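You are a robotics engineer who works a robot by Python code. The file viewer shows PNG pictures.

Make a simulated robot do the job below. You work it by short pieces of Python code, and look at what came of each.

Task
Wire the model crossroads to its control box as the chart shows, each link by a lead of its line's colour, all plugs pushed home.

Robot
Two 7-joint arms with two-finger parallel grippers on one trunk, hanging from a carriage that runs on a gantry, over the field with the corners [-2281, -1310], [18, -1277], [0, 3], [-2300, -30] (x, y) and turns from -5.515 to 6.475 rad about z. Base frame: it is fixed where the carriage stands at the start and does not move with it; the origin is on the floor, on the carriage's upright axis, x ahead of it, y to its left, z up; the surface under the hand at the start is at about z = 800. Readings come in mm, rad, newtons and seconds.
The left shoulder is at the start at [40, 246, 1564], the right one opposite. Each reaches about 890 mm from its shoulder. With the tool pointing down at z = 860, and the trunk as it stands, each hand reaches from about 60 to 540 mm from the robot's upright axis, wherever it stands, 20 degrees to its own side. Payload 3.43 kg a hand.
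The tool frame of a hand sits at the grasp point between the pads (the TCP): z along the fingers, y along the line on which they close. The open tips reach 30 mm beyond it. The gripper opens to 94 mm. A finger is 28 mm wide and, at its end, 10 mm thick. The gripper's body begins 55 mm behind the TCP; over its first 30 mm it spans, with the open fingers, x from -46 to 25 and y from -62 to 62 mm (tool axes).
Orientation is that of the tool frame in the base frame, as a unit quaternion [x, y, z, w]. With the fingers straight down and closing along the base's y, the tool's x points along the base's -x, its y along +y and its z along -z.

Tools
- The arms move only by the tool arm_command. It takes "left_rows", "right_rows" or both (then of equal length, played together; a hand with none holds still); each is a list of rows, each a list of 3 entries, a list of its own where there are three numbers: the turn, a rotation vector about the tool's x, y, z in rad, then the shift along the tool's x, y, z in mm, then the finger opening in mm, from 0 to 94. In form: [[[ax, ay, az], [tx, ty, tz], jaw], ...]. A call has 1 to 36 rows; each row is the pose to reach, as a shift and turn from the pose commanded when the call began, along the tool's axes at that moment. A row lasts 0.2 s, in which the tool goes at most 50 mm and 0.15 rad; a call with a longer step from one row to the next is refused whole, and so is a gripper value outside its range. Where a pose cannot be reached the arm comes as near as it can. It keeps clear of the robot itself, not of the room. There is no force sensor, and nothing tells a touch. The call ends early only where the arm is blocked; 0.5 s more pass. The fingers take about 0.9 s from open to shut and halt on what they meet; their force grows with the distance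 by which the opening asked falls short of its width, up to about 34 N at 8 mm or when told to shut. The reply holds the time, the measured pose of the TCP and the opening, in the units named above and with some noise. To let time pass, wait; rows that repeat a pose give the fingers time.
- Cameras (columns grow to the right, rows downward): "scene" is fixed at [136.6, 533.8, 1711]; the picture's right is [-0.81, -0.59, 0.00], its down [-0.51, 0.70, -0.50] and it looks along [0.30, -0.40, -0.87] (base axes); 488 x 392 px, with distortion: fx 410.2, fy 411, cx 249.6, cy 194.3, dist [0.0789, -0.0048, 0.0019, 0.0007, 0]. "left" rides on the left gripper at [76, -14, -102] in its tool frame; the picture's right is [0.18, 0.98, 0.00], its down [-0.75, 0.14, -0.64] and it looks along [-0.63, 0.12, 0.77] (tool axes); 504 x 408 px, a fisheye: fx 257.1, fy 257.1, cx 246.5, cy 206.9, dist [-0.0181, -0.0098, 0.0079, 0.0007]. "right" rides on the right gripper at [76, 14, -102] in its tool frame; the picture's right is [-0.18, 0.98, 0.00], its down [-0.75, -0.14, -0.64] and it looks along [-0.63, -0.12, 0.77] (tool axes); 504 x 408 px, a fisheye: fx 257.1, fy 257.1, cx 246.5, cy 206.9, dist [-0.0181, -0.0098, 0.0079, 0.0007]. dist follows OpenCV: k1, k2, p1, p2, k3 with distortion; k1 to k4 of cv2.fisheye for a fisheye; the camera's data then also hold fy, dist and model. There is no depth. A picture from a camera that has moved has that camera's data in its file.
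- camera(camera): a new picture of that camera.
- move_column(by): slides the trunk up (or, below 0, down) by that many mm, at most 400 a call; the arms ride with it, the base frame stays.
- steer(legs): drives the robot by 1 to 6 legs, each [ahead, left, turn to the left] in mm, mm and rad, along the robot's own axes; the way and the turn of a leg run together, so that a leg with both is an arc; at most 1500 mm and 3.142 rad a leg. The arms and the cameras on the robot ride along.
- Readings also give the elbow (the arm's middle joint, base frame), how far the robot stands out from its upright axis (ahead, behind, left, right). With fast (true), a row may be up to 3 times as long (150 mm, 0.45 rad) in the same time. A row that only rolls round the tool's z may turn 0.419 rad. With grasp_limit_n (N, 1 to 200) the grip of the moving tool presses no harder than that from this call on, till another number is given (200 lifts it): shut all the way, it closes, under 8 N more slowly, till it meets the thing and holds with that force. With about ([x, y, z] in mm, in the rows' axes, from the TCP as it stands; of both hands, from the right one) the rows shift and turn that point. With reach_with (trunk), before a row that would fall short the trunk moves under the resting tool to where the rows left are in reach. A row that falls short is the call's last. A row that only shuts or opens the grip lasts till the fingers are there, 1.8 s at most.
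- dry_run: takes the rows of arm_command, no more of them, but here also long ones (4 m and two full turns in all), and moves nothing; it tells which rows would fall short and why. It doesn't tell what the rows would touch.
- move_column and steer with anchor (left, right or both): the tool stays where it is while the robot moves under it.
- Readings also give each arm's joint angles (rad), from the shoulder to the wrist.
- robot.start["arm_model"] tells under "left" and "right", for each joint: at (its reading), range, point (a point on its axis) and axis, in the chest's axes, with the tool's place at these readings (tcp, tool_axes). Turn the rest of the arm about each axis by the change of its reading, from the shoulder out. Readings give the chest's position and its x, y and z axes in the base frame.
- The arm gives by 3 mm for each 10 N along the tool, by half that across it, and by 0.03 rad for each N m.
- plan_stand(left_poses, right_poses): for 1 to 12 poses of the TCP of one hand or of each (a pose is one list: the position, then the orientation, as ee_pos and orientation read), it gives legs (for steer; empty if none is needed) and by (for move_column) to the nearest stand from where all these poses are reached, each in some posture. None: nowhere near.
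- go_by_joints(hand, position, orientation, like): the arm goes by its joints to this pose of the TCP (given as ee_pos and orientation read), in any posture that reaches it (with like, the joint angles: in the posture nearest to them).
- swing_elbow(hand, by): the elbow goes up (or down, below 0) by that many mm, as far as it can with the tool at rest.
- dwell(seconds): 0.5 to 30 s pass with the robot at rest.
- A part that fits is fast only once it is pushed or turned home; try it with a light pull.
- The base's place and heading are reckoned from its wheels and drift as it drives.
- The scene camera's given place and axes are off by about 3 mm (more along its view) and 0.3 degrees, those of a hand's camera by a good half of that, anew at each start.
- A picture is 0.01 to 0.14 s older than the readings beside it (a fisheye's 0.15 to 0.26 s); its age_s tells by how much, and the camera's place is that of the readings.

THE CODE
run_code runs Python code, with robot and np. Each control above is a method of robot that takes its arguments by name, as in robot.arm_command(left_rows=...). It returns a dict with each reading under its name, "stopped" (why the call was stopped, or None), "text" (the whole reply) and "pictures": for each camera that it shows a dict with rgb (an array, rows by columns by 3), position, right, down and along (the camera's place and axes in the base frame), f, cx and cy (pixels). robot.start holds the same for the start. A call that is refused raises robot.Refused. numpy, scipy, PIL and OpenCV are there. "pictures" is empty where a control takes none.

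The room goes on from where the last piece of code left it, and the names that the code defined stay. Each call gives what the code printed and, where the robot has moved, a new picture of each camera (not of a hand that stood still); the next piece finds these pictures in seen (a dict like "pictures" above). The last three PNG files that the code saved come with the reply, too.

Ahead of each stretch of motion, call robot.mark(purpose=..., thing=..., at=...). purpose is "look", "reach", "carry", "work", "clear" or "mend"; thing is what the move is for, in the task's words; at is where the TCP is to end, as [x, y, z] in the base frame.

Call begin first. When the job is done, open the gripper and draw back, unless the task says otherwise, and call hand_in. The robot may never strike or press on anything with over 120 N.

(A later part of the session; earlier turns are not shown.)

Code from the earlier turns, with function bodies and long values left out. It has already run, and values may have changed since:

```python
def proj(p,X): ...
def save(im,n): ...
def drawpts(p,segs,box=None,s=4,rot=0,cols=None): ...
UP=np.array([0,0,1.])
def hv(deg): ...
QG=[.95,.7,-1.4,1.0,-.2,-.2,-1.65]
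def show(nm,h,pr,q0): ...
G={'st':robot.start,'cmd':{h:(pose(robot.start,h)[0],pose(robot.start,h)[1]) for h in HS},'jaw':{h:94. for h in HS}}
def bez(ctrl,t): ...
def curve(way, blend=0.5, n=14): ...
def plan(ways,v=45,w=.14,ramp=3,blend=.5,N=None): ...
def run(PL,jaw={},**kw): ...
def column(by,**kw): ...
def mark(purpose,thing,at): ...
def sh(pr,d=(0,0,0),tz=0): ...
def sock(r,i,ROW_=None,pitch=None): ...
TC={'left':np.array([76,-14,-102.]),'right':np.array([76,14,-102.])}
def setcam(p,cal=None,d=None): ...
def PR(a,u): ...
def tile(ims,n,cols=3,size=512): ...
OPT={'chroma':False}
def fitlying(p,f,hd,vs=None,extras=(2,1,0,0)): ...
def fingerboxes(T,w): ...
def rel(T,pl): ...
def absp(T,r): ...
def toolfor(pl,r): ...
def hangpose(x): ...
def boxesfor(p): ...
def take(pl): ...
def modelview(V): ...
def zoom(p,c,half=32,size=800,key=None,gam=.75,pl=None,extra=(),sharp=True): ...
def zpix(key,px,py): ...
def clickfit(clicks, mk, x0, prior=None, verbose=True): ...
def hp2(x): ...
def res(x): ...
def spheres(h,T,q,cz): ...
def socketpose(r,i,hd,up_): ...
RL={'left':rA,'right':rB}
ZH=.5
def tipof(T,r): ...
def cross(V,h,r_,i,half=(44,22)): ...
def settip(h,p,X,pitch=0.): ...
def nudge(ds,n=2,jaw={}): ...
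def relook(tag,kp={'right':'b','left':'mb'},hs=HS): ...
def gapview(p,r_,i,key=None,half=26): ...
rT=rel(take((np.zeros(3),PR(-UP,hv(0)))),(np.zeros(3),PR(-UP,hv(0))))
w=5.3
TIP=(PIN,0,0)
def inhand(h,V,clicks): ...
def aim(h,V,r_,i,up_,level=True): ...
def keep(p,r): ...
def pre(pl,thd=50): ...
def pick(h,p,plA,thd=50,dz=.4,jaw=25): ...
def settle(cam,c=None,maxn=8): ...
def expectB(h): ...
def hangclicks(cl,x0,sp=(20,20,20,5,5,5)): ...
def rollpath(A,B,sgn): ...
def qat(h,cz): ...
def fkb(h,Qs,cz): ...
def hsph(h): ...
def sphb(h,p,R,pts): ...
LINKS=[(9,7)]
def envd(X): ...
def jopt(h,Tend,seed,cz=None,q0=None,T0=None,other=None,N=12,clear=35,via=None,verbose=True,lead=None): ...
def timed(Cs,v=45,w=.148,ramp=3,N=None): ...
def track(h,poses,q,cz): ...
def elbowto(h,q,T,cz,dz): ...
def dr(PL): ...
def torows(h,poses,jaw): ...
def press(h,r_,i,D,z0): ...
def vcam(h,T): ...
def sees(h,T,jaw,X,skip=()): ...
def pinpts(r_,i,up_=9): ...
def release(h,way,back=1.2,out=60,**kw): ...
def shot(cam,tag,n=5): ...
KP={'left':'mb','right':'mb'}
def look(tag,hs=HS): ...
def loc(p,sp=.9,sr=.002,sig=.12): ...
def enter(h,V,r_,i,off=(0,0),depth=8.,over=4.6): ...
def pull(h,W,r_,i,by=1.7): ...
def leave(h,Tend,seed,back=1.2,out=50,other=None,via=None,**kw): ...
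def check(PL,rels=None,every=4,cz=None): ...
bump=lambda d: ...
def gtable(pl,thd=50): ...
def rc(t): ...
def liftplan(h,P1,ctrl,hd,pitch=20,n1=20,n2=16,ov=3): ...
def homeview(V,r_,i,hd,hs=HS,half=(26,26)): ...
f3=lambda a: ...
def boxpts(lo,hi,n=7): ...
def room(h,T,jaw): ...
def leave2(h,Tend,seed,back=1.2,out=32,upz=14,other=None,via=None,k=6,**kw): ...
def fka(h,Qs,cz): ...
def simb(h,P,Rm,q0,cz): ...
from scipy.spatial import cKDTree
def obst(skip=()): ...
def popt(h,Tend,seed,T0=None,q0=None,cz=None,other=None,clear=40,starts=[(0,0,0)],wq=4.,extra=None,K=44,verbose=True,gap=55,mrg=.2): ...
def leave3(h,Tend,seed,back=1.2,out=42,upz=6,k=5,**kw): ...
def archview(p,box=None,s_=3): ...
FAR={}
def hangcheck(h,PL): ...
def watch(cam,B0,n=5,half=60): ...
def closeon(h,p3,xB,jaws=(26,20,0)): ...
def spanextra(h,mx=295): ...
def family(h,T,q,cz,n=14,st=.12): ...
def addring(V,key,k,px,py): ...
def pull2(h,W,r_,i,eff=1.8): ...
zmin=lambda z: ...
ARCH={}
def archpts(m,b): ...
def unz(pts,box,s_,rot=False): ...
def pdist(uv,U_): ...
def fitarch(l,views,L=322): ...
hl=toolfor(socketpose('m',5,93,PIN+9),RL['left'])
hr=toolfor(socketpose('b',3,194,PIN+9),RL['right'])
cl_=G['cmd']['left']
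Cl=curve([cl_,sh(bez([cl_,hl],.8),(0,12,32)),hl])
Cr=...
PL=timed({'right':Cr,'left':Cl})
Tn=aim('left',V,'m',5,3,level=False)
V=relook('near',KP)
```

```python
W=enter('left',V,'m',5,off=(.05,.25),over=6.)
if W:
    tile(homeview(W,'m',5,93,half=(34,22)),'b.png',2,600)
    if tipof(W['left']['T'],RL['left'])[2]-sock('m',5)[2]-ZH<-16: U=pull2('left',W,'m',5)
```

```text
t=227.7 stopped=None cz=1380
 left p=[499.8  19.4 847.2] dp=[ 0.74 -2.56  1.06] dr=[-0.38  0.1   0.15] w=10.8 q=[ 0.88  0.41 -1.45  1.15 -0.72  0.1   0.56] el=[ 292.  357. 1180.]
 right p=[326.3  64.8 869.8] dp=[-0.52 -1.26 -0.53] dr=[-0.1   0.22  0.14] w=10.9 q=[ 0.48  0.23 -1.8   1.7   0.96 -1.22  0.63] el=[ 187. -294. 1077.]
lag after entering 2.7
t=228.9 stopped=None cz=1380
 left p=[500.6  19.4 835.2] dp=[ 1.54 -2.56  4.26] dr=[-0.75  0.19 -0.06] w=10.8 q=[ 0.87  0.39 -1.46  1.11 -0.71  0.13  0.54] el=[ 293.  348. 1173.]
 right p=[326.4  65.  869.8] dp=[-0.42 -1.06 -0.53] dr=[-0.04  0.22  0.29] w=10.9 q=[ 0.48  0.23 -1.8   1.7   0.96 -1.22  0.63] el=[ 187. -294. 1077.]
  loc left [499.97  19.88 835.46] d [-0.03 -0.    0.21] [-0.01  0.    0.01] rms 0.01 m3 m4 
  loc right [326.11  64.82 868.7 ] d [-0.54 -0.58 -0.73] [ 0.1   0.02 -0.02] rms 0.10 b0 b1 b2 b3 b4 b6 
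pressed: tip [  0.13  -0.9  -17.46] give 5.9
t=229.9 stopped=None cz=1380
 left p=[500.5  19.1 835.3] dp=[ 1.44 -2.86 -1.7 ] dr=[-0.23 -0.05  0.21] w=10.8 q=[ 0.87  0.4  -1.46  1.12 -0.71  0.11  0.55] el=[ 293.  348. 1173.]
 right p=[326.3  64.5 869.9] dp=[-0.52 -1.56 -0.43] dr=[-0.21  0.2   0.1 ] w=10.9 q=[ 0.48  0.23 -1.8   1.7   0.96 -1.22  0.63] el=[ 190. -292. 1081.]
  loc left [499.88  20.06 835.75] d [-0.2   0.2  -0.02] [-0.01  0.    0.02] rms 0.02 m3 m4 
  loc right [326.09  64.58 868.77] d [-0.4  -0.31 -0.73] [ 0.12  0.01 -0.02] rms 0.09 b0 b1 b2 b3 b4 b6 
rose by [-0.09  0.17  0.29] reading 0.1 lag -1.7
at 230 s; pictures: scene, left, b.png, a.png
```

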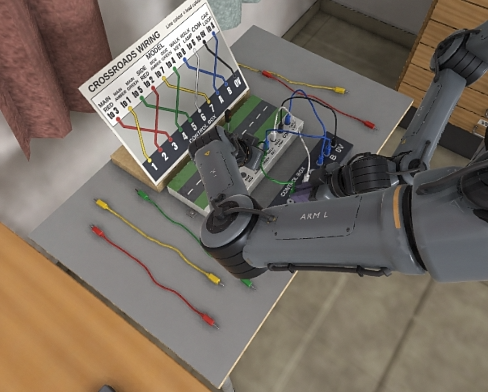

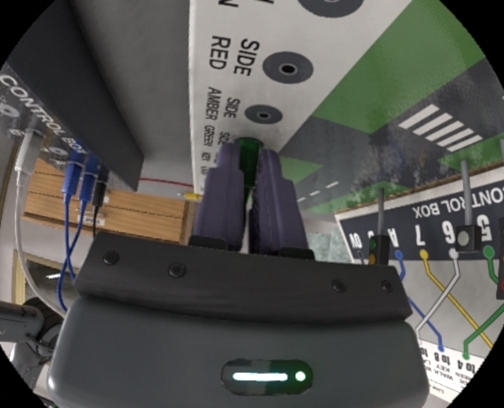

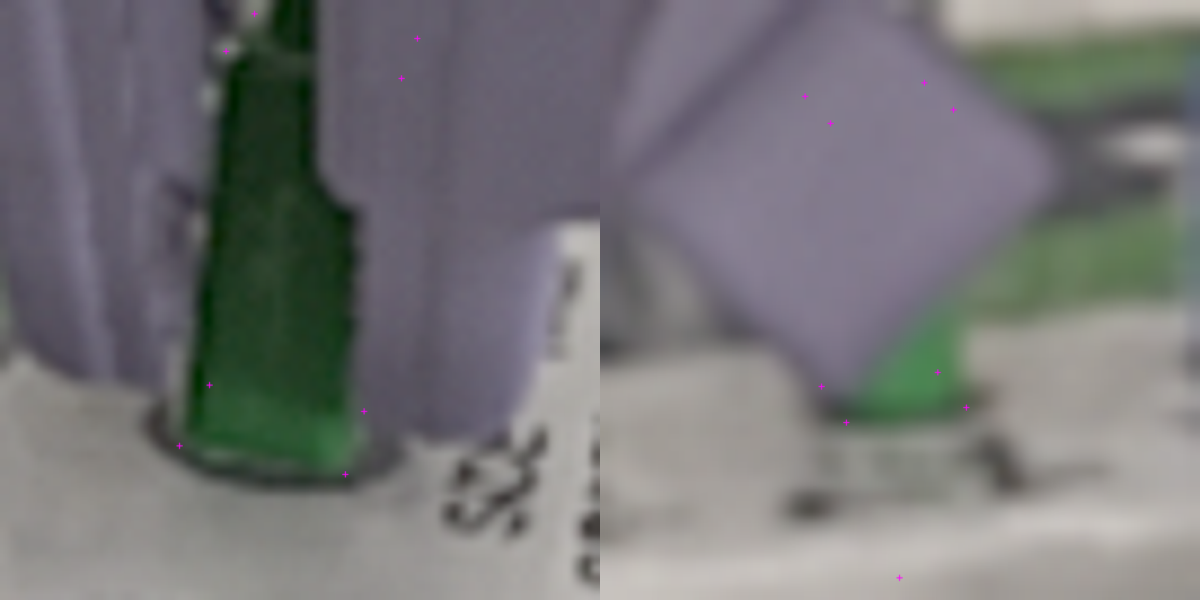

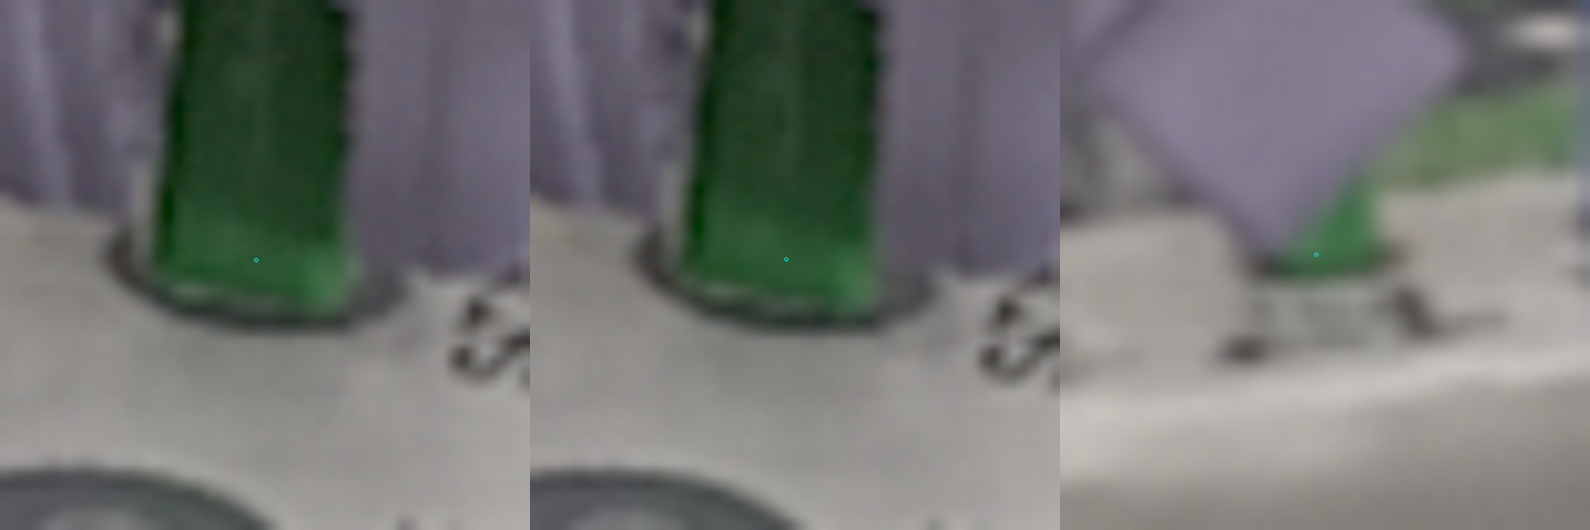

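```python
T=toolfor((np.array([474,102,858.]),PR(-UP,hv(76))),rT); print(T[0],sees('left',T,30,pinpts('b',3,4)),vcam('left',T)['position'])
PL=release('left',{'left':[T]},out=48,v=35,back=1.5)
check(PL,every=3); t_=dr(PL); assert 'every row' in t_
mark('clear','green plug in SIDE GREEN',T[0])
run(PL,{'left':[23,23,23,26,28,30]})
V=relook('hover',KP)
tile(cross(V,'right','b',3,half=(44,28)),'a.png',2,800)
```

```text
[478.08 118.36 894.02] in view True hidden [0 0 0 0] nearest lead 155 uv [125. 107.] [494.17 240.84 921.58]
0  | [499.  22. 836.] [ 0.9  0.4 -1.5  1.1 -0.7  0.1  0.5]
3  | [498.  37. 855.] [ 0.9  0.5 -1.4  1.2 -0.7  0.1  0.6]
6  | [483. 103. 890.] [ 1.   0.6 -1.5  1.3 -0.9  0.3  0.4]
8  | [478. 118. 894.] [ 1.   0.6 -1.5  1.3 -0.9  0.3  0.3]
left err 0 margin 0.52 clear [-19 -19 -15   1  20  30  36  39  40]
rows 9 gap 76
t=232.1 stopped=None cz=1380
 left p=[479.  118.1 894.1] dp=[ 0.92 -0.26  0.08] dr=[-0.02 -0.2   0.15] w=30.0 q=[ 1.03  0.61 -1.54  1.27 -0.92  0.34  0.34] el=[ 296.  415. 1230.]
 right p=[326.5  64.8 870. ] dp=[-0.32 -1.26 -0.33] dr=[-0.12  0.07  0.26] w=10.9 q=[ 0.48  0.23 -1.8   1.7   0.96 -1.22  0.63] el=[ 190. -292. 1081.]
  loc left [479.19 118.43 893.2 ] d [ 1.02  0.31 -0.18] [0.01 0.05 0.06] rms 0.11 m1 m2 m3 m4 b0 b1 b2 b3 b4 
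  loc right [326.09  64.66 868.88] d [-0.65 -0.53 -0.69] [ 0.13  0.02 -0.  ] rms 0.11 b0 b1 b2 b3 b4 b6 
right tip-hole [-0.98 -1.35  6.94] axis [-0. -0. -1.]
at 232 s; pictures: scene, left, a.png
```

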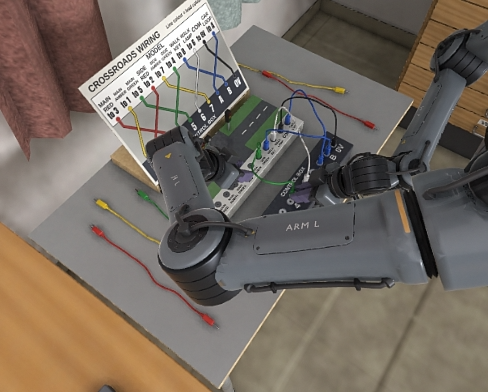

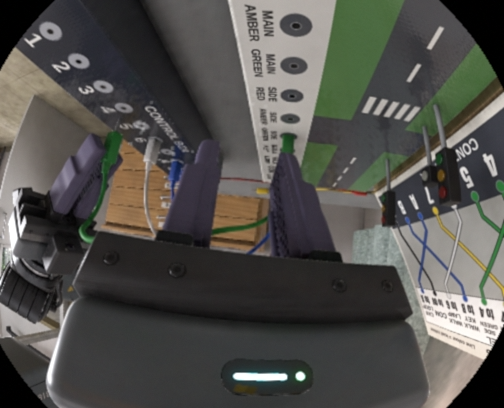

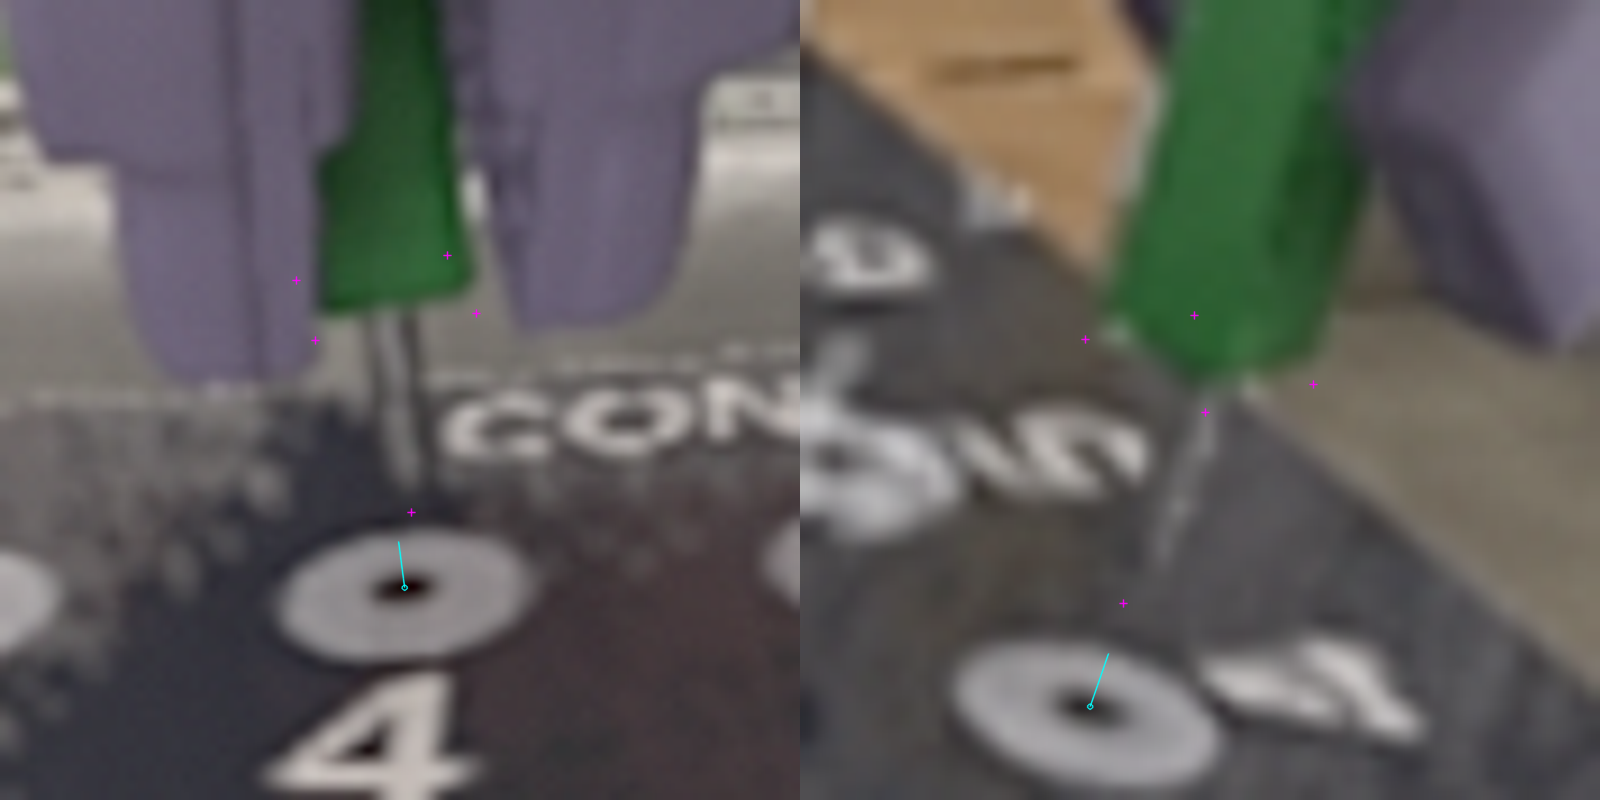

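```python
inhand('right',V,[('right',414,494,TIP),('right',321,318,(0,-w,w)),('right',474,291,(0,w,w)),
  ('left',1100,312,(0,w,-w)),('left',1205,390,(0,-w,-w)),('left',1322,352,(0,-w,w)),('left',1136,582,TIP)])
f_,R_=RL['right']; print('finger corner behind front',(np.array([12.5,0,30])-f_)@R_[:,0])
Tn=aim('right',V,'b',3,3,level=True)
mark('work','green plug into socket 4',Tn[0]-UP*20)
run(plan({'right':[Tn]},v=6,w=.03,ramp=1.5))
V=relook('near',KP)
tile(cross(V,'right','b',3,half=(44,28)),'a.png',2,800)
```

```text
clicks [-0.71 -0.28 -1.54  0.15 -0.7   0.03] sd [0.2  0.17 0.26 1.53 1.17 0.65] 
  res [ 0.  -0.2  0.3  0.1 -0.1 -0.   0.2 -0.2 -0.6  0.4  0.3 -0.3  0.1  0.4]
right front [ 1.98 -0.28 42.  ] tip [13.34 -0.27 55.05] angle 41.0
finger corner behind front -2.154345702347503
right move [ 0.74  1.55 -6.  ] [ 0.27 -0.91  0.  ]
t=232.9 stopped=None cz=1380
 left p=[478.5 117.5 894.2] dp=[ 0.42 -0.86  0.18] dr=[ 0.1  -0.11  0.21] w=30.0 q=[ 1.03  0.61 -1.54  1.27 -0.92  0.33  0.34] el=[ 295.  416. 1232.]
 right p=[326.2  66.9 863.5] dp=[-1.36 -0.71 -0.83] dr=[-0.45  0.02  0.06] w=10.9 q=[ 0.47  0.22 -1.81  1.67  0.98 -1.19  0.64] el=[ 187. -289. 1075.]
  loc left [479.   118.25 893.13] d [ 0.65 -0.23 -0.2 ] [-0.03  0.02 -0.04] rms 0.12 m1 m2 m3 m4 b0 b1 b2 b3 
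  loc right [325.52  65.97 864.2 ] d [-0.85 -1.09  1.86] [0.21 0.   0.04] rms 0.13 b0 b1 b2 b3 b4 b6 
right tip-hole [-1.13 -0.26  4.4 ] axis [ 0. -0. -1.]
at 233 s; pictures: scene, right, a.png
```

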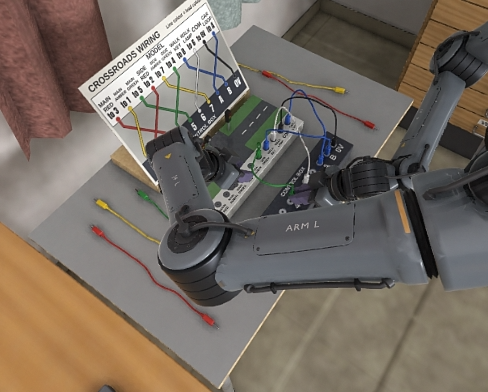

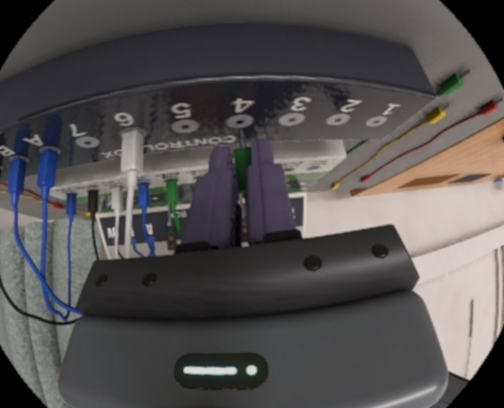

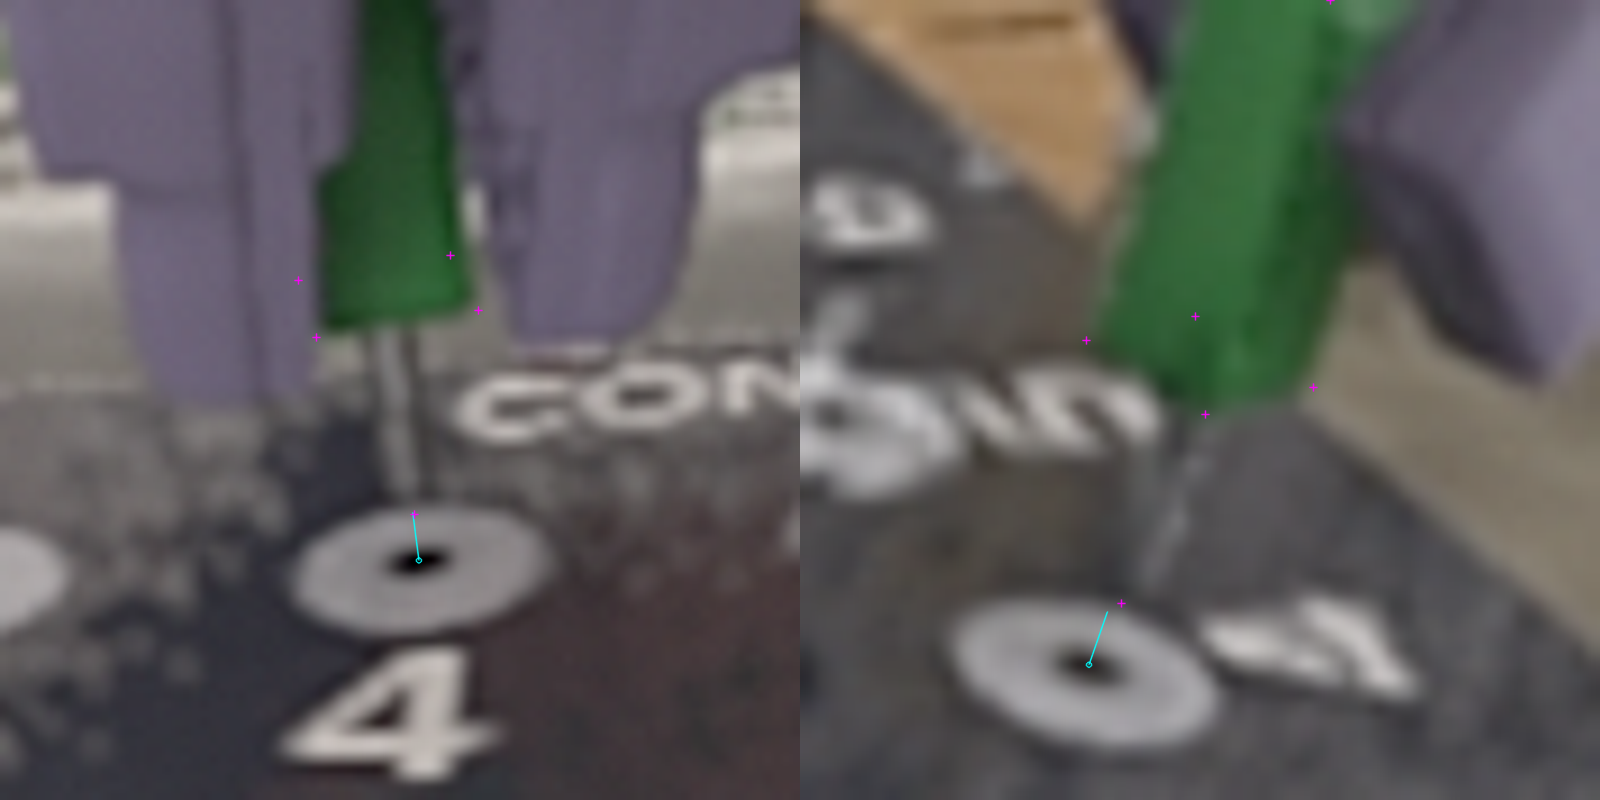

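```python
W=enter('right',V,'b',3,off=(0,.2),over=5.6)
if W:
    tile(homeview(W,'b',3,194,half=(26,34)),'b.png',2,700)
    if tipof(W['right']['T'],RL['right'])[2]-sock('b',3)[2]-ZH<-15.8: U=pull2('right',W,'b',3)
```

```text
t=234.2 stopped=None cz=1380
 left p=[478.4 117.  894. ] dp=[ 0.32 -1.36 -0.02] dr=[ 0.1  -0.11  0.21] w=30.0 q=[ 1.03  0.61 -1.54  1.27 -0.92  0.33  0.34] el=[ 295.  416. 1232.]
 right p=[326.3  67.1 851.2] dp=[-2.39 -0.57 -0.73] dr=[-0.41  0.03 -0.05] w=10.9 q=[ 0.45  0.22 -1.79  1.64  0.94 -1.16  0.66] el=[ 178. -290. 1072.]
lag after entering 0.3
t=235.5 stopped=None cz=1380
 left p=[478.3 116.2 892.9] dp=[ 0.22 -2.16 -1.12] dr=[-0.18  0.    0.17] w=30.0 q=[ 1.03  0.61 -1.54  1.27 -0.92  0.33  0.34] el=[ 296.  415. 1232.]
 right p=[326.9  66.6 843.4] dp=[-1.79 -1.07  6.27] dr=[-0.   -0.54 -0.29] w=10.9 q=[ 0.43  0.21 -1.78  1.61  0.93 -1.12  0.67] el=[ 175. -289. 1073.]
  loc left [478.54 117.48 892.75] d [0.33 0.6  0.56] [-0.06 -0.05 -0.11] rms 0.12 m1 m2 m3 m4 b0 b1 b2 
  loc right [326.73  66.48 842.3 ] d [-0.2  -0.05 -0.58] [-0.01  0.01  0.  ] rms 0.01 b1 
pressed: tip [  0.54   0.24 -17.26] give 7.1
t=236.3 stopped=None cz=1380
 left p=[477.8 115.6 893.4] dp=[-0.28 -2.76 -0.62] dr=[-0.05 -0.09  0.21] w=30.0 q=[ 1.03  0.61 -1.54  1.27 -0.92  0.33  0.34] el=[ 296.  415. 1230.]
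 right p=[327.1  67.2 843.1] dp=[-1.59 -0.47 -2.1 ] dr=[-0.59  0.22  0.03] w=10.9 q=[ 0.43  0.22 -1.77  1.61  0.91 -1.14  0.67] el=[ 171. -288. 1073.]
  loc left [478.69 118.03 892.68] d [ 0.95  1.13 -0.9 ] [-0.04 -0.01  0.13] rms 0.16 m1 m2 m3 m4 b0 b1 b2 b4 
  loc right [327.34  66.75 842.78] d [ 0.1  -0.58 -0.31] [-0.01  0.   -0.01] rms 0.01 b2 
rose by [0.61 0.27 0.49] reading -0.3 lag -2.1
at 236 s; pictures: scene, right, b.png, a.png
```

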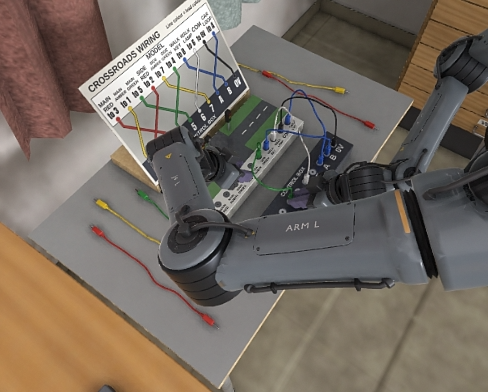

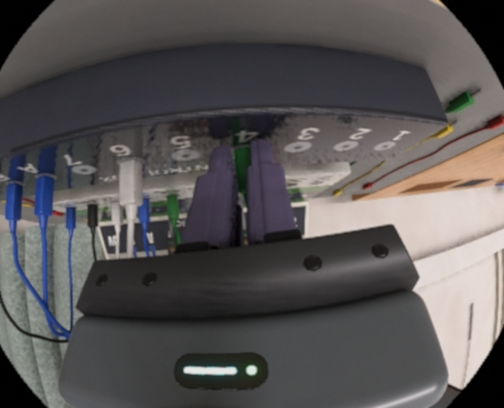

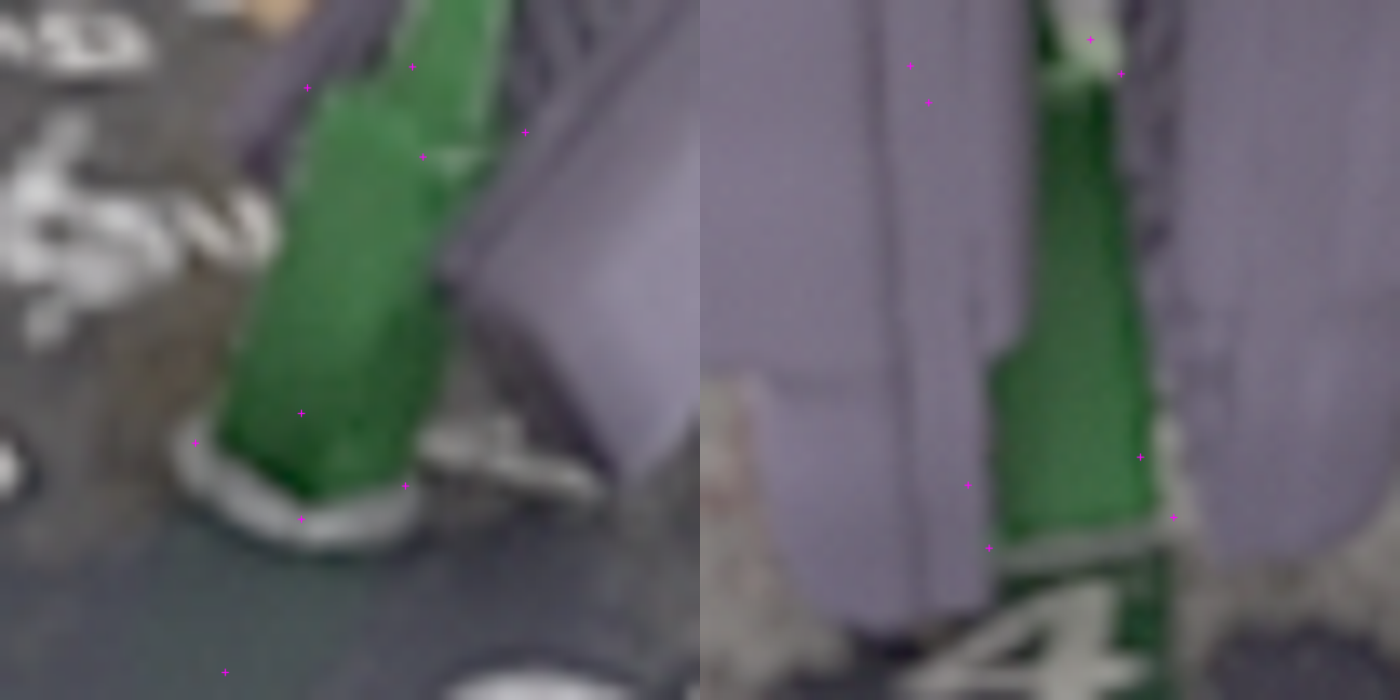

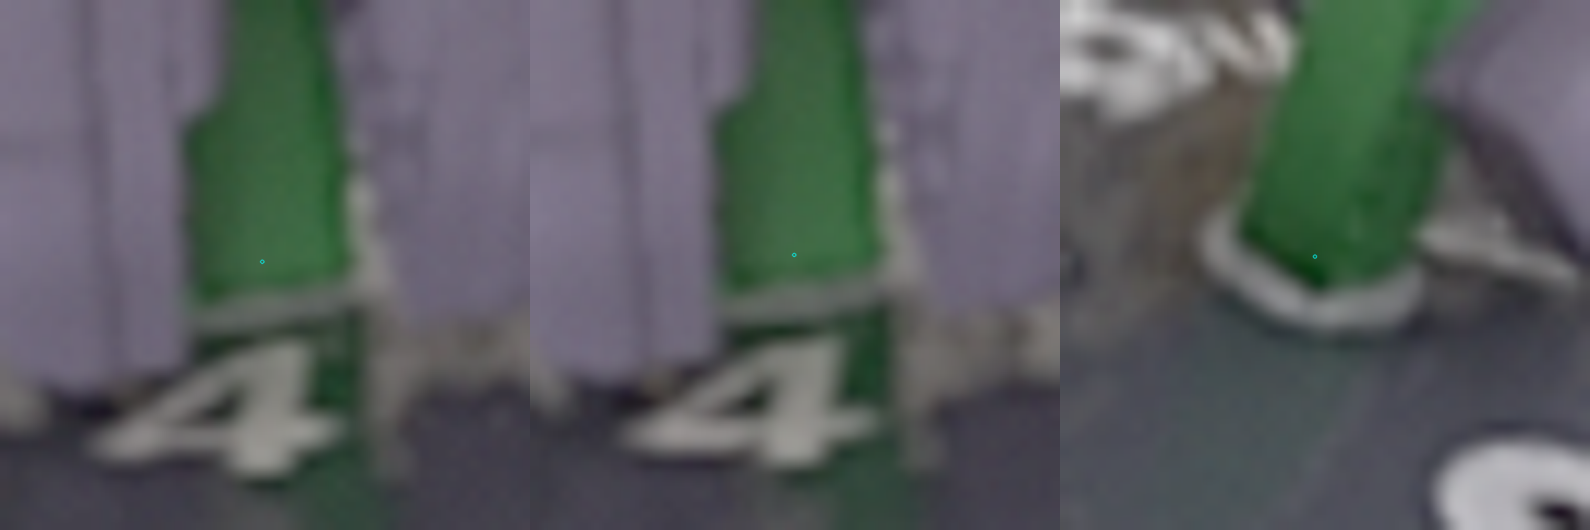

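```python
LINKS.append((5,3))
s=setcam(shot('scene','s7',6)); pL=U['left']
bs=(210,80,360,230); bl=(60,100,340,300)
save(drawpts(s,[],bs,7),'a.png'); save(drawpts(pL,[],bl,4)[::-1,::-1].copy(),'b.png')
```

```text
at 236 s; pictures: a.png, b.png
```

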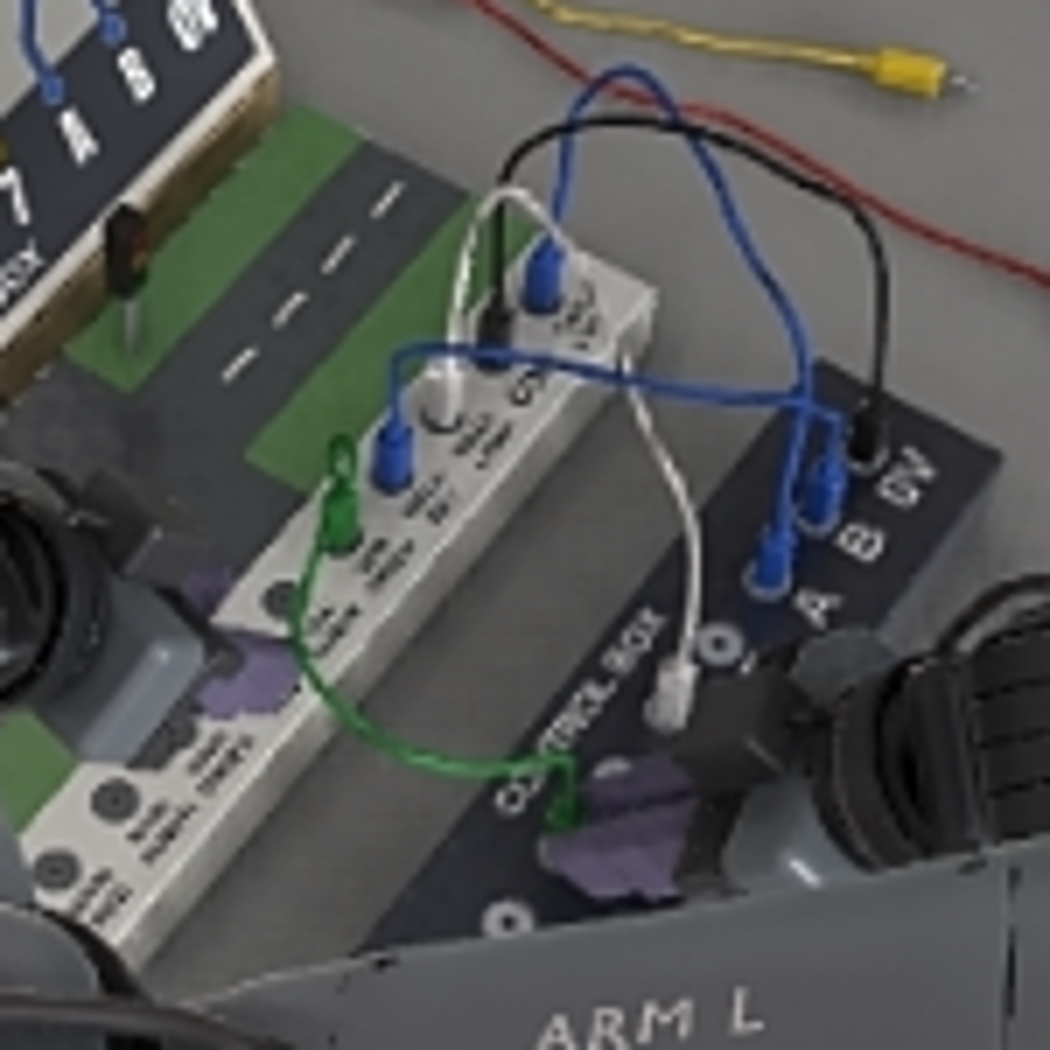

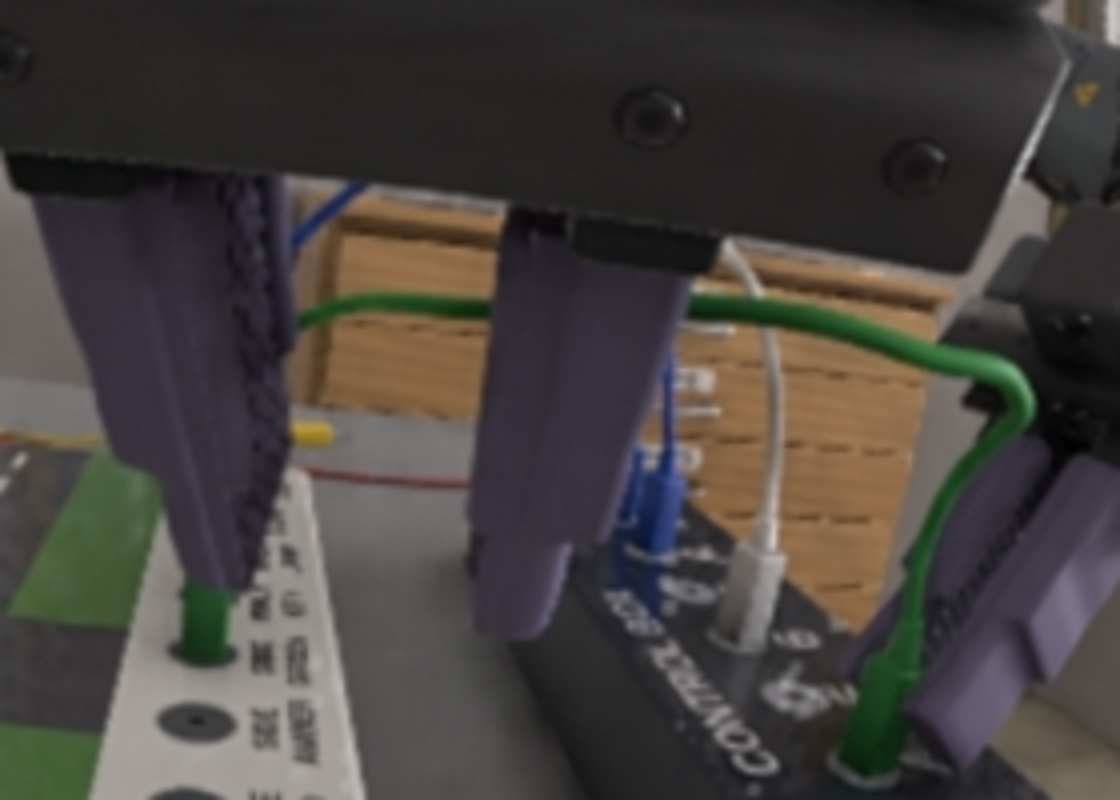

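```python
fitarch((5,3),[(s,unz([(347,480),(350,448),(340,438),(332,470),(322,540),(300,610),(303,670),(340,715),(400,755),(470,768),(540,762),(568,762),(568,790)],bs,7)),
 (pL,unz([(225,480),(255,380),(300,322),(360,303),(490,308),(700,303),(790,312),(870,337),(940,358),(1000,372),(1025,405),(990,445),(945,505),(918,570)],bl,4,True))])
save(archview(s,bs,7),'a.png'); save(archview(pL,bl,4)[::-1,::-1].copy(),'b.png')
```

```text
cost 19.0 len 319
[[501, 2, 835], [496, 6, 863], [488, 21, 885], [477, 45, 897], [463, 70, 900], [451, 97, 906], [434, 118, 910], [407, 126, 909], [380, 119, 904], [363, 99, 894], [356, 79, 875], [352, 73, 849]]
at 236 s; pictures: a.png, b.png
```

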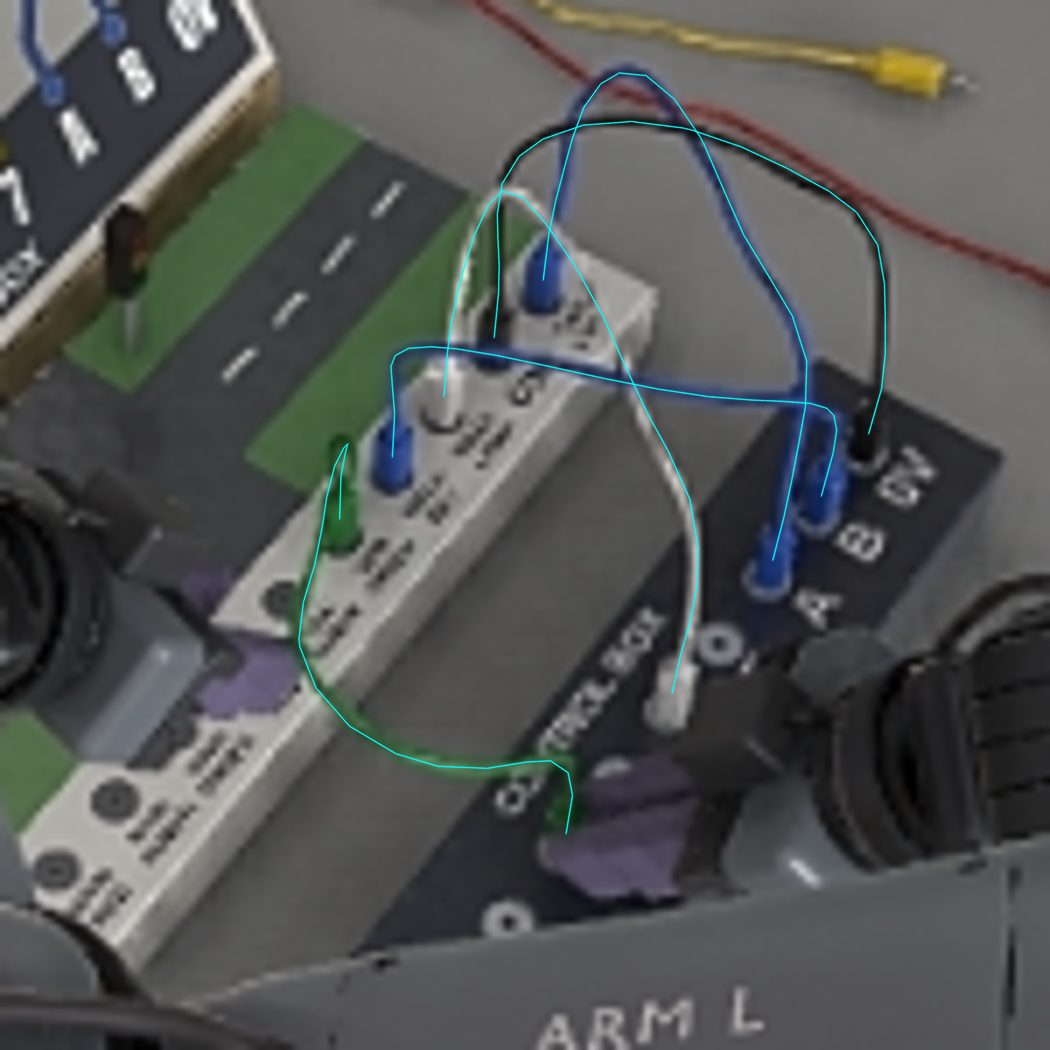

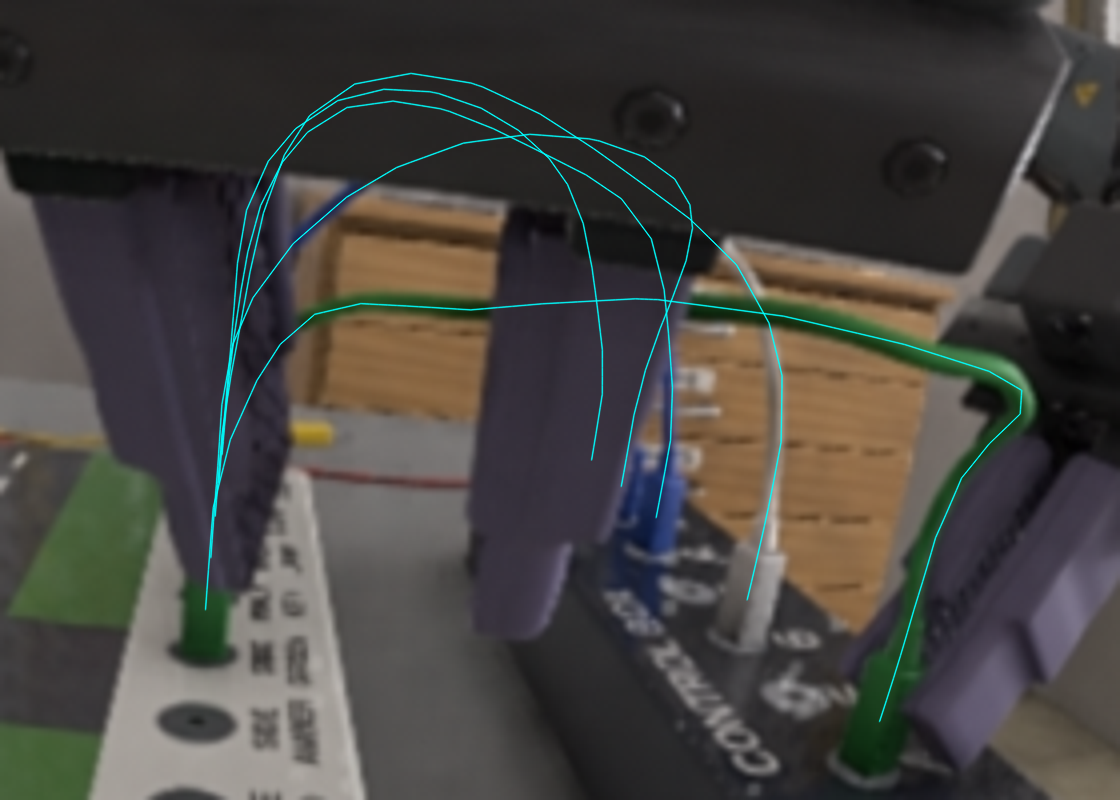

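```python
OPT['col']='yellow'; plA=FAR['Ryellow']; DZ=150; cz=G['st']['chest position'][2]
plA=(plA[0]+[2,0,0],plA[1])
Tr=sh(pre(plA,50),(0,0,DZ)); qE=show('pre','right',Tr,QG)
room('right',gtable(plA,50),24); room('right',pre(plA,50),24)
Wl=sh(take(hangpose(np.array([551,80,889,0,0,120.]))),tz=-70); Wl0=sh(Wl,(0,0,70)); print(Wl0[0])
cl0=G['cmd']['left']; Cl=curve([cl0,sh(cl0,(35,40,40)),Wl0])
c0,Cr=leave3('right',Tr,qE,other=Cl,starts=[(-60,-60,110),(-100,-150,30)],clear=45,back=1.6,out=45,extra=zmin(925))
PL=timed({'right':Cr,'left':Cl}); PL={'right':[c0,c0]+PL['right'],'left':[cl0]*2+PL['left']}
check(PL,every=3); print(dr(PL))
```

```text
pre                    right [ 1.1   0.61 -1.41  0.97 -0.36 -0.17 -1.75] err 0.0 margin 0.93 [ 305. -416. 1249.] [ 760. -281.  985.]
fingers: chart 71 foot 56 model 118 table 2.9 | body: chart 32 foot 44 model 70 table 31.7 | rear: chart 38 foot 60 model 77 table 51.0 | cam: chart 78 foot 125 model 173 table 127.2
fingers: chart 65 foot 69 model 121 table 47.4 | body: chart 34 foot 66 model 78 table 76.2 | rear: chart 54 foot 89 model 94 table 95.5 | cam: chart 81 foot 164 model 189 table 171.7
[ 520.07  133.57 1048.64]
start (-60, -60, 110) cost 11.9 rows 27 short 1 other 128 margin 0.19 mid [ 491.  -65. 1027.] q [ 1.11  0.61 -1.44  0.97 -0.35 -0.16 -1.73]
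start (-100, -150, 30) cost 12.2 rows 27 short 1 other 128 margin 0.19 mid [ 489. -150. 1039.] q [ 1.1   0.61 -1.42  0.97 -0.36 -0.16 -1.74]
0  | [329.  68. 844.] [ 0.4  0.2 -1.8  1.6  0.9 -1.1  0.7] | [478. 118. 894.] [ 1.   0.6 -1.5  1.3 -0.9  0.3  0.3]
3  | [310.  63. 869.] [ 0.5  0.2 -1.9  1.7  1.1 -1.2  0.6] | [482. 123. 899.] [ 1.   0.6 -1.5  1.3 -0.9  0.3  0.3]
6  | [301.  42. 933.] [ 0.7  0.3 -2.1  2.   1.2 -1.3  0.3] | [499. 142. 919.] [ 1.1  0.6 -1.5  1.2 -1.   0.4  0.3]
9  | [313.  26. 983.] [ 0.7  0.5 -1.9  2.2  0.9 -1.3  0.1] | [508. 150. 939.] [ 1.1  0.7 -1.5  1.3 -1.   0.4  0.4]
12  | [ 354.   17. 1016.] [ 0.7  0.6 -1.6  2.2  0.5 -1.3 -0.2] | [513. 151. 957.] [ 1.1  0.7 -1.4  1.4 -1.   0.3  0.5]
15  | [ 412.   -2. 1029.] [ 0.6  0.6 -1.4  2.2  0.2 -1.2 -0.4] | [515. 149. 973.] [ 1.1  0.8 -1.4  1.5 -0.9  0.2  0.6]
18  | [ 473.  -46. 1029.] [ 0.7  0.7 -1.3  2.1 -0.2 -1.1 -0.5] | [516. 147. 987.] [ 1.1  0.8 -1.4  1.6 -0.9  0.2  0.7]
21  | [ 530. -111. 1023.] [ 0.8  0.8 -1.2  2.  -0.3 -0.8 -0.6] | [ 517.  144. 1002.] [ 1.   0.8 -1.3  1.6 -0.9  0.1  0.9]
24  | [ 592. -177. 1015.] [ 0.9  0.9 -1.3  1.8 -0.4 -0.6 -0.9] | [ 518.  141. 1016.] [ 1.   0.9 -1.3  1.7 -0.9  0.   1. ]
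27  | [ 664. -228. 1005.] [ 1.   0.8 -1.3  1.5 -0.4 -0.5 -1.3] | [ 519.  137. 1031.] [ 1.   0.9 -1.3  1.8 -0.8 -0.1  1.1]
30  | [ 741. -270.  989.] [ 1.1  0.7 -1.5  1.1 -0.4 -0.2 -1.6] | [ 520.  134. 1045.] [ 1.   0.9 -1.3  1.8 -0.8 -0.1  1.2]
32  | [ 760. -281.  985.] [ 1.1  0.6 -1.5  1.  -0.3 -0.2 -1.7] | [ 520.  134. 1049.] [ 1.   0.9 -1.2  1.9 -0.8 -0.2  1.2]
right err 0 margin 0.22 clear [-20 -20 -15   6  22  30  38  47  47  49  50  52  49  46  47  51  52  50  48  51  54  58  66  81 101  97  76  57  46  47  55  63  65]
left err 0 margin 0.48 clear [ 14  14  14  15  20  26  34  39  43  47  51  54  58  61  63  64  67  69  71  74  76  79  82  86  89  92  96 100 104 108 111 114 114]
rows 33 gap 106
every row is in reach
at 236 s; pictures: scene
```

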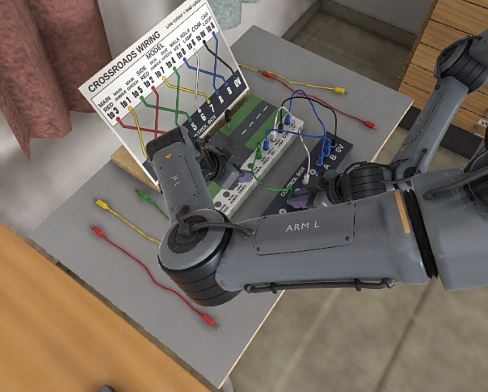

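```python
def bodyclear(h,T,jaw):
    tree=cKDTree(np.concatenate([ARCH[l] if l in ARCH else archpts(*l) for l in LINKS])); out=[]
    parts={'fingers':np.concatenate([boxpts(lo,hi) for _,lo,hi in fingerboxes(T,jaw)[:4]]),'body':boxpts([-46,-62,-85],[25,62,-55],17),'rear':boxpts([-46,-55,-150],[35,55,-85],13),'cam':boxpts(TC[h]-20,TC[h]+20,5)}
    return {k:int(tree.query(T[0]+P@T[1].T)[0].min()) for k,P in parts.items()}
print(bodyclear('left',sh(Wl0,(0,0,-DZ)),44)); room('left',sh(Wl0,(0,0,-DZ)),44)
print([min(bodyclear('right',T_,22).values()) for T_ in PL['right']])
mark('reach','yellow lead (right side)',Tr[0]-UP*DZ)
run(PL,{'right':[22]*8+[24],'left':[30]*12+[34,39,44]})
column(-DZ)
p=setcam(shot('right','yellow pre'))
x,plA=fitlying(p,plA[0][:2],15,extras=(2.5,1.5,.7,0,0))
tile([zoom(p,proj(p,plA[0]-plA[1][:,0]*8)[0],45,800,key='l',pl=plA)],'a.png',1,800)
```

```text
{'fingers': 40, 'body': 33, 'rear': 61, 'cam': 79}
fingers: chart 137 foot 135 model 68 table 108.3 | body: chart 170 foot 176 model 126 table 165.7 | rear: chart 195 foot 202 model 142 table 182.3 | cam: chart 232 foot 229 model 105 table 140.7
[9, 9, 10, 17, 31, 41, 47, 51, 56, 62, 68, 70, 71, 64, 57, 54, 50, 46, 48, 48, 52, 47, 56, 75, 96, 115, 131, 144, 156, 171, 190, 202, 205]
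t=243.3 stopped=None cz=1381
 left p=[ 520.6  131.3 1047.2] dp=[ 0.53 -2.27 -1.44] dr=[-0.06 -0.18  0.25] w=43.9 q=[ 1.01  0.9  -1.24  1.85 -0.85 -0.18  1.22] el=[ 242.  492. 1265.]
 right p=[ 758.9 -280.1  986.6] dp=[-1.    0.55  1.54] dr=[-0.17  0.21 -0.09] w=23.8 q=[ 1.12  0.62 -1.47  0.98 -0.35 -0.16 -1.71] el=[ 306. -420. 1259.]
t=245.7 stopped=None cz=1230
 left p=[521.1 131.6 898.8] dp=[ 1.03 -1.97  0.16] dr=[-0.06 -0.18  0.25] w=43.9 q=[ 1.02  0.9  -1.25  1.85 -0.85 -0.17  1.23] el=[ 245.  495. 1114.]
 right p=[ 757.4 -282.1  837.7] dp=[-2.5  -1.45  2.64] dr=[-0.07  0.22 -0.05] w=23.8 q=[ 1.13  0.62 -1.49  0.99 -0.35 -0.16 -1.69] el=[ 308. -418. 1107.]
 fit [ 817.68 -264.45   15.32] sd [0.06 0.06 0.2 ] res ['5.8'] last 0.0
at 246 s; pictures: scene, right, left, a.png
```

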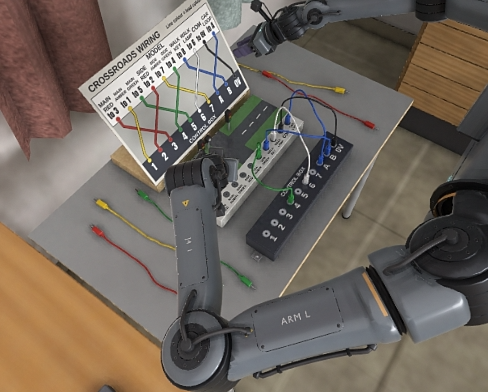

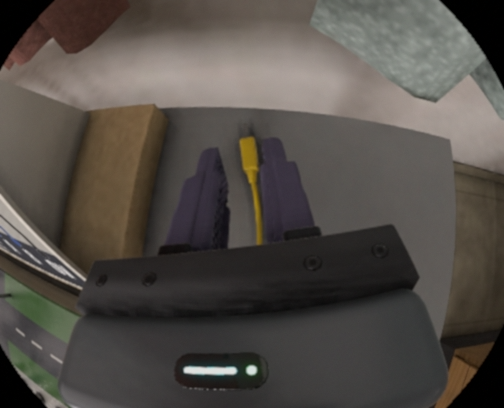

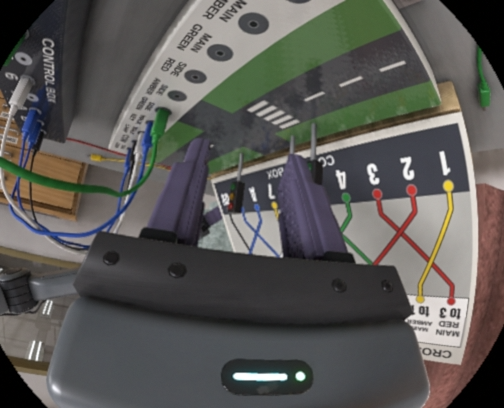

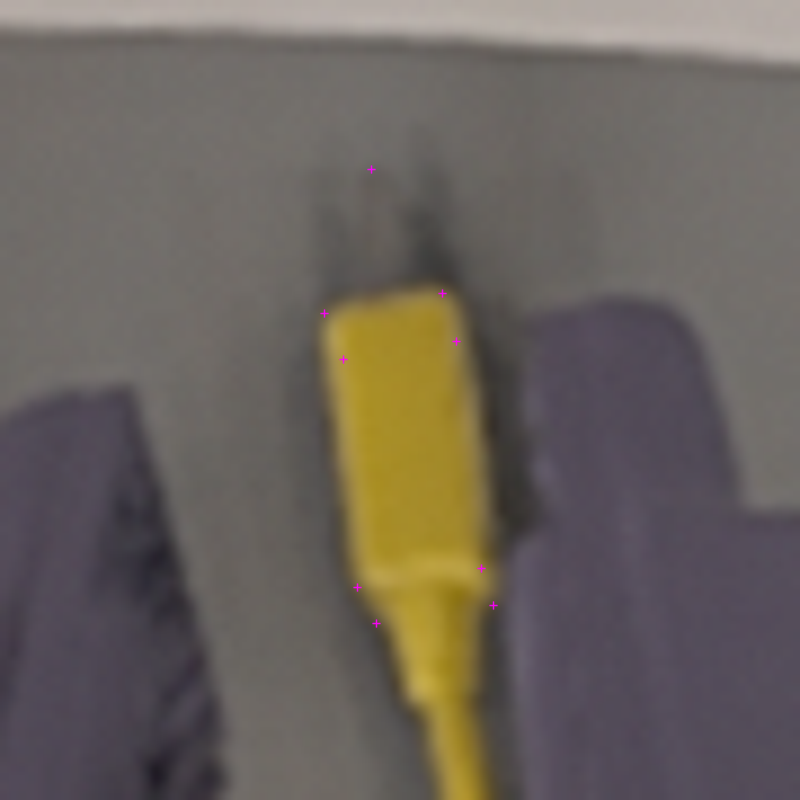

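```python
mark('reach','yellow lead\'s far plug',gtable(plA,50)[0])
plG=(plA[0]-plA[1][:,0]*.6,plA[1])
q=pick('right',p,plG,thd=50,dz=.2,jaw=24)
RL['right']=(RL['right'][0]+RL['right'][1][:,0]*.6,RL['right'][1])
pl=absp(q['T'],RL['right'])
tile([zoom(q,proj(q,pl[0]-pl[1][:,0]*5)[0],50,800,key='g',pl=pl)],'a.png',1,800)
```

```text
t=247.8 stopped=None cz=1230
 left p=[520.5 131.7 897.8] dp=[ 0.43 -1.87 -0.84] dr=[-0.1  -0.03  0.2 ] w=43.9 q=[ 1.02  0.9  -1.25  1.85 -0.85 -0.17  1.23] el=[ 245.  495. 1114.]
 right p=[ 781.8 -273.9  791.6] dp=[-0.37  0.27  0.84] dr=[0.04 0.24 0.31] w=10.7 q=[ 1.1   0.41 -1.51  0.61 -0.28  0.   -1.75] el=[ 329. -354. 1087.]
[ 782.19 -273.56  791.11] [ 3.9   0.   44.01]
at 248 s; pictures: scene, right, a.png
```

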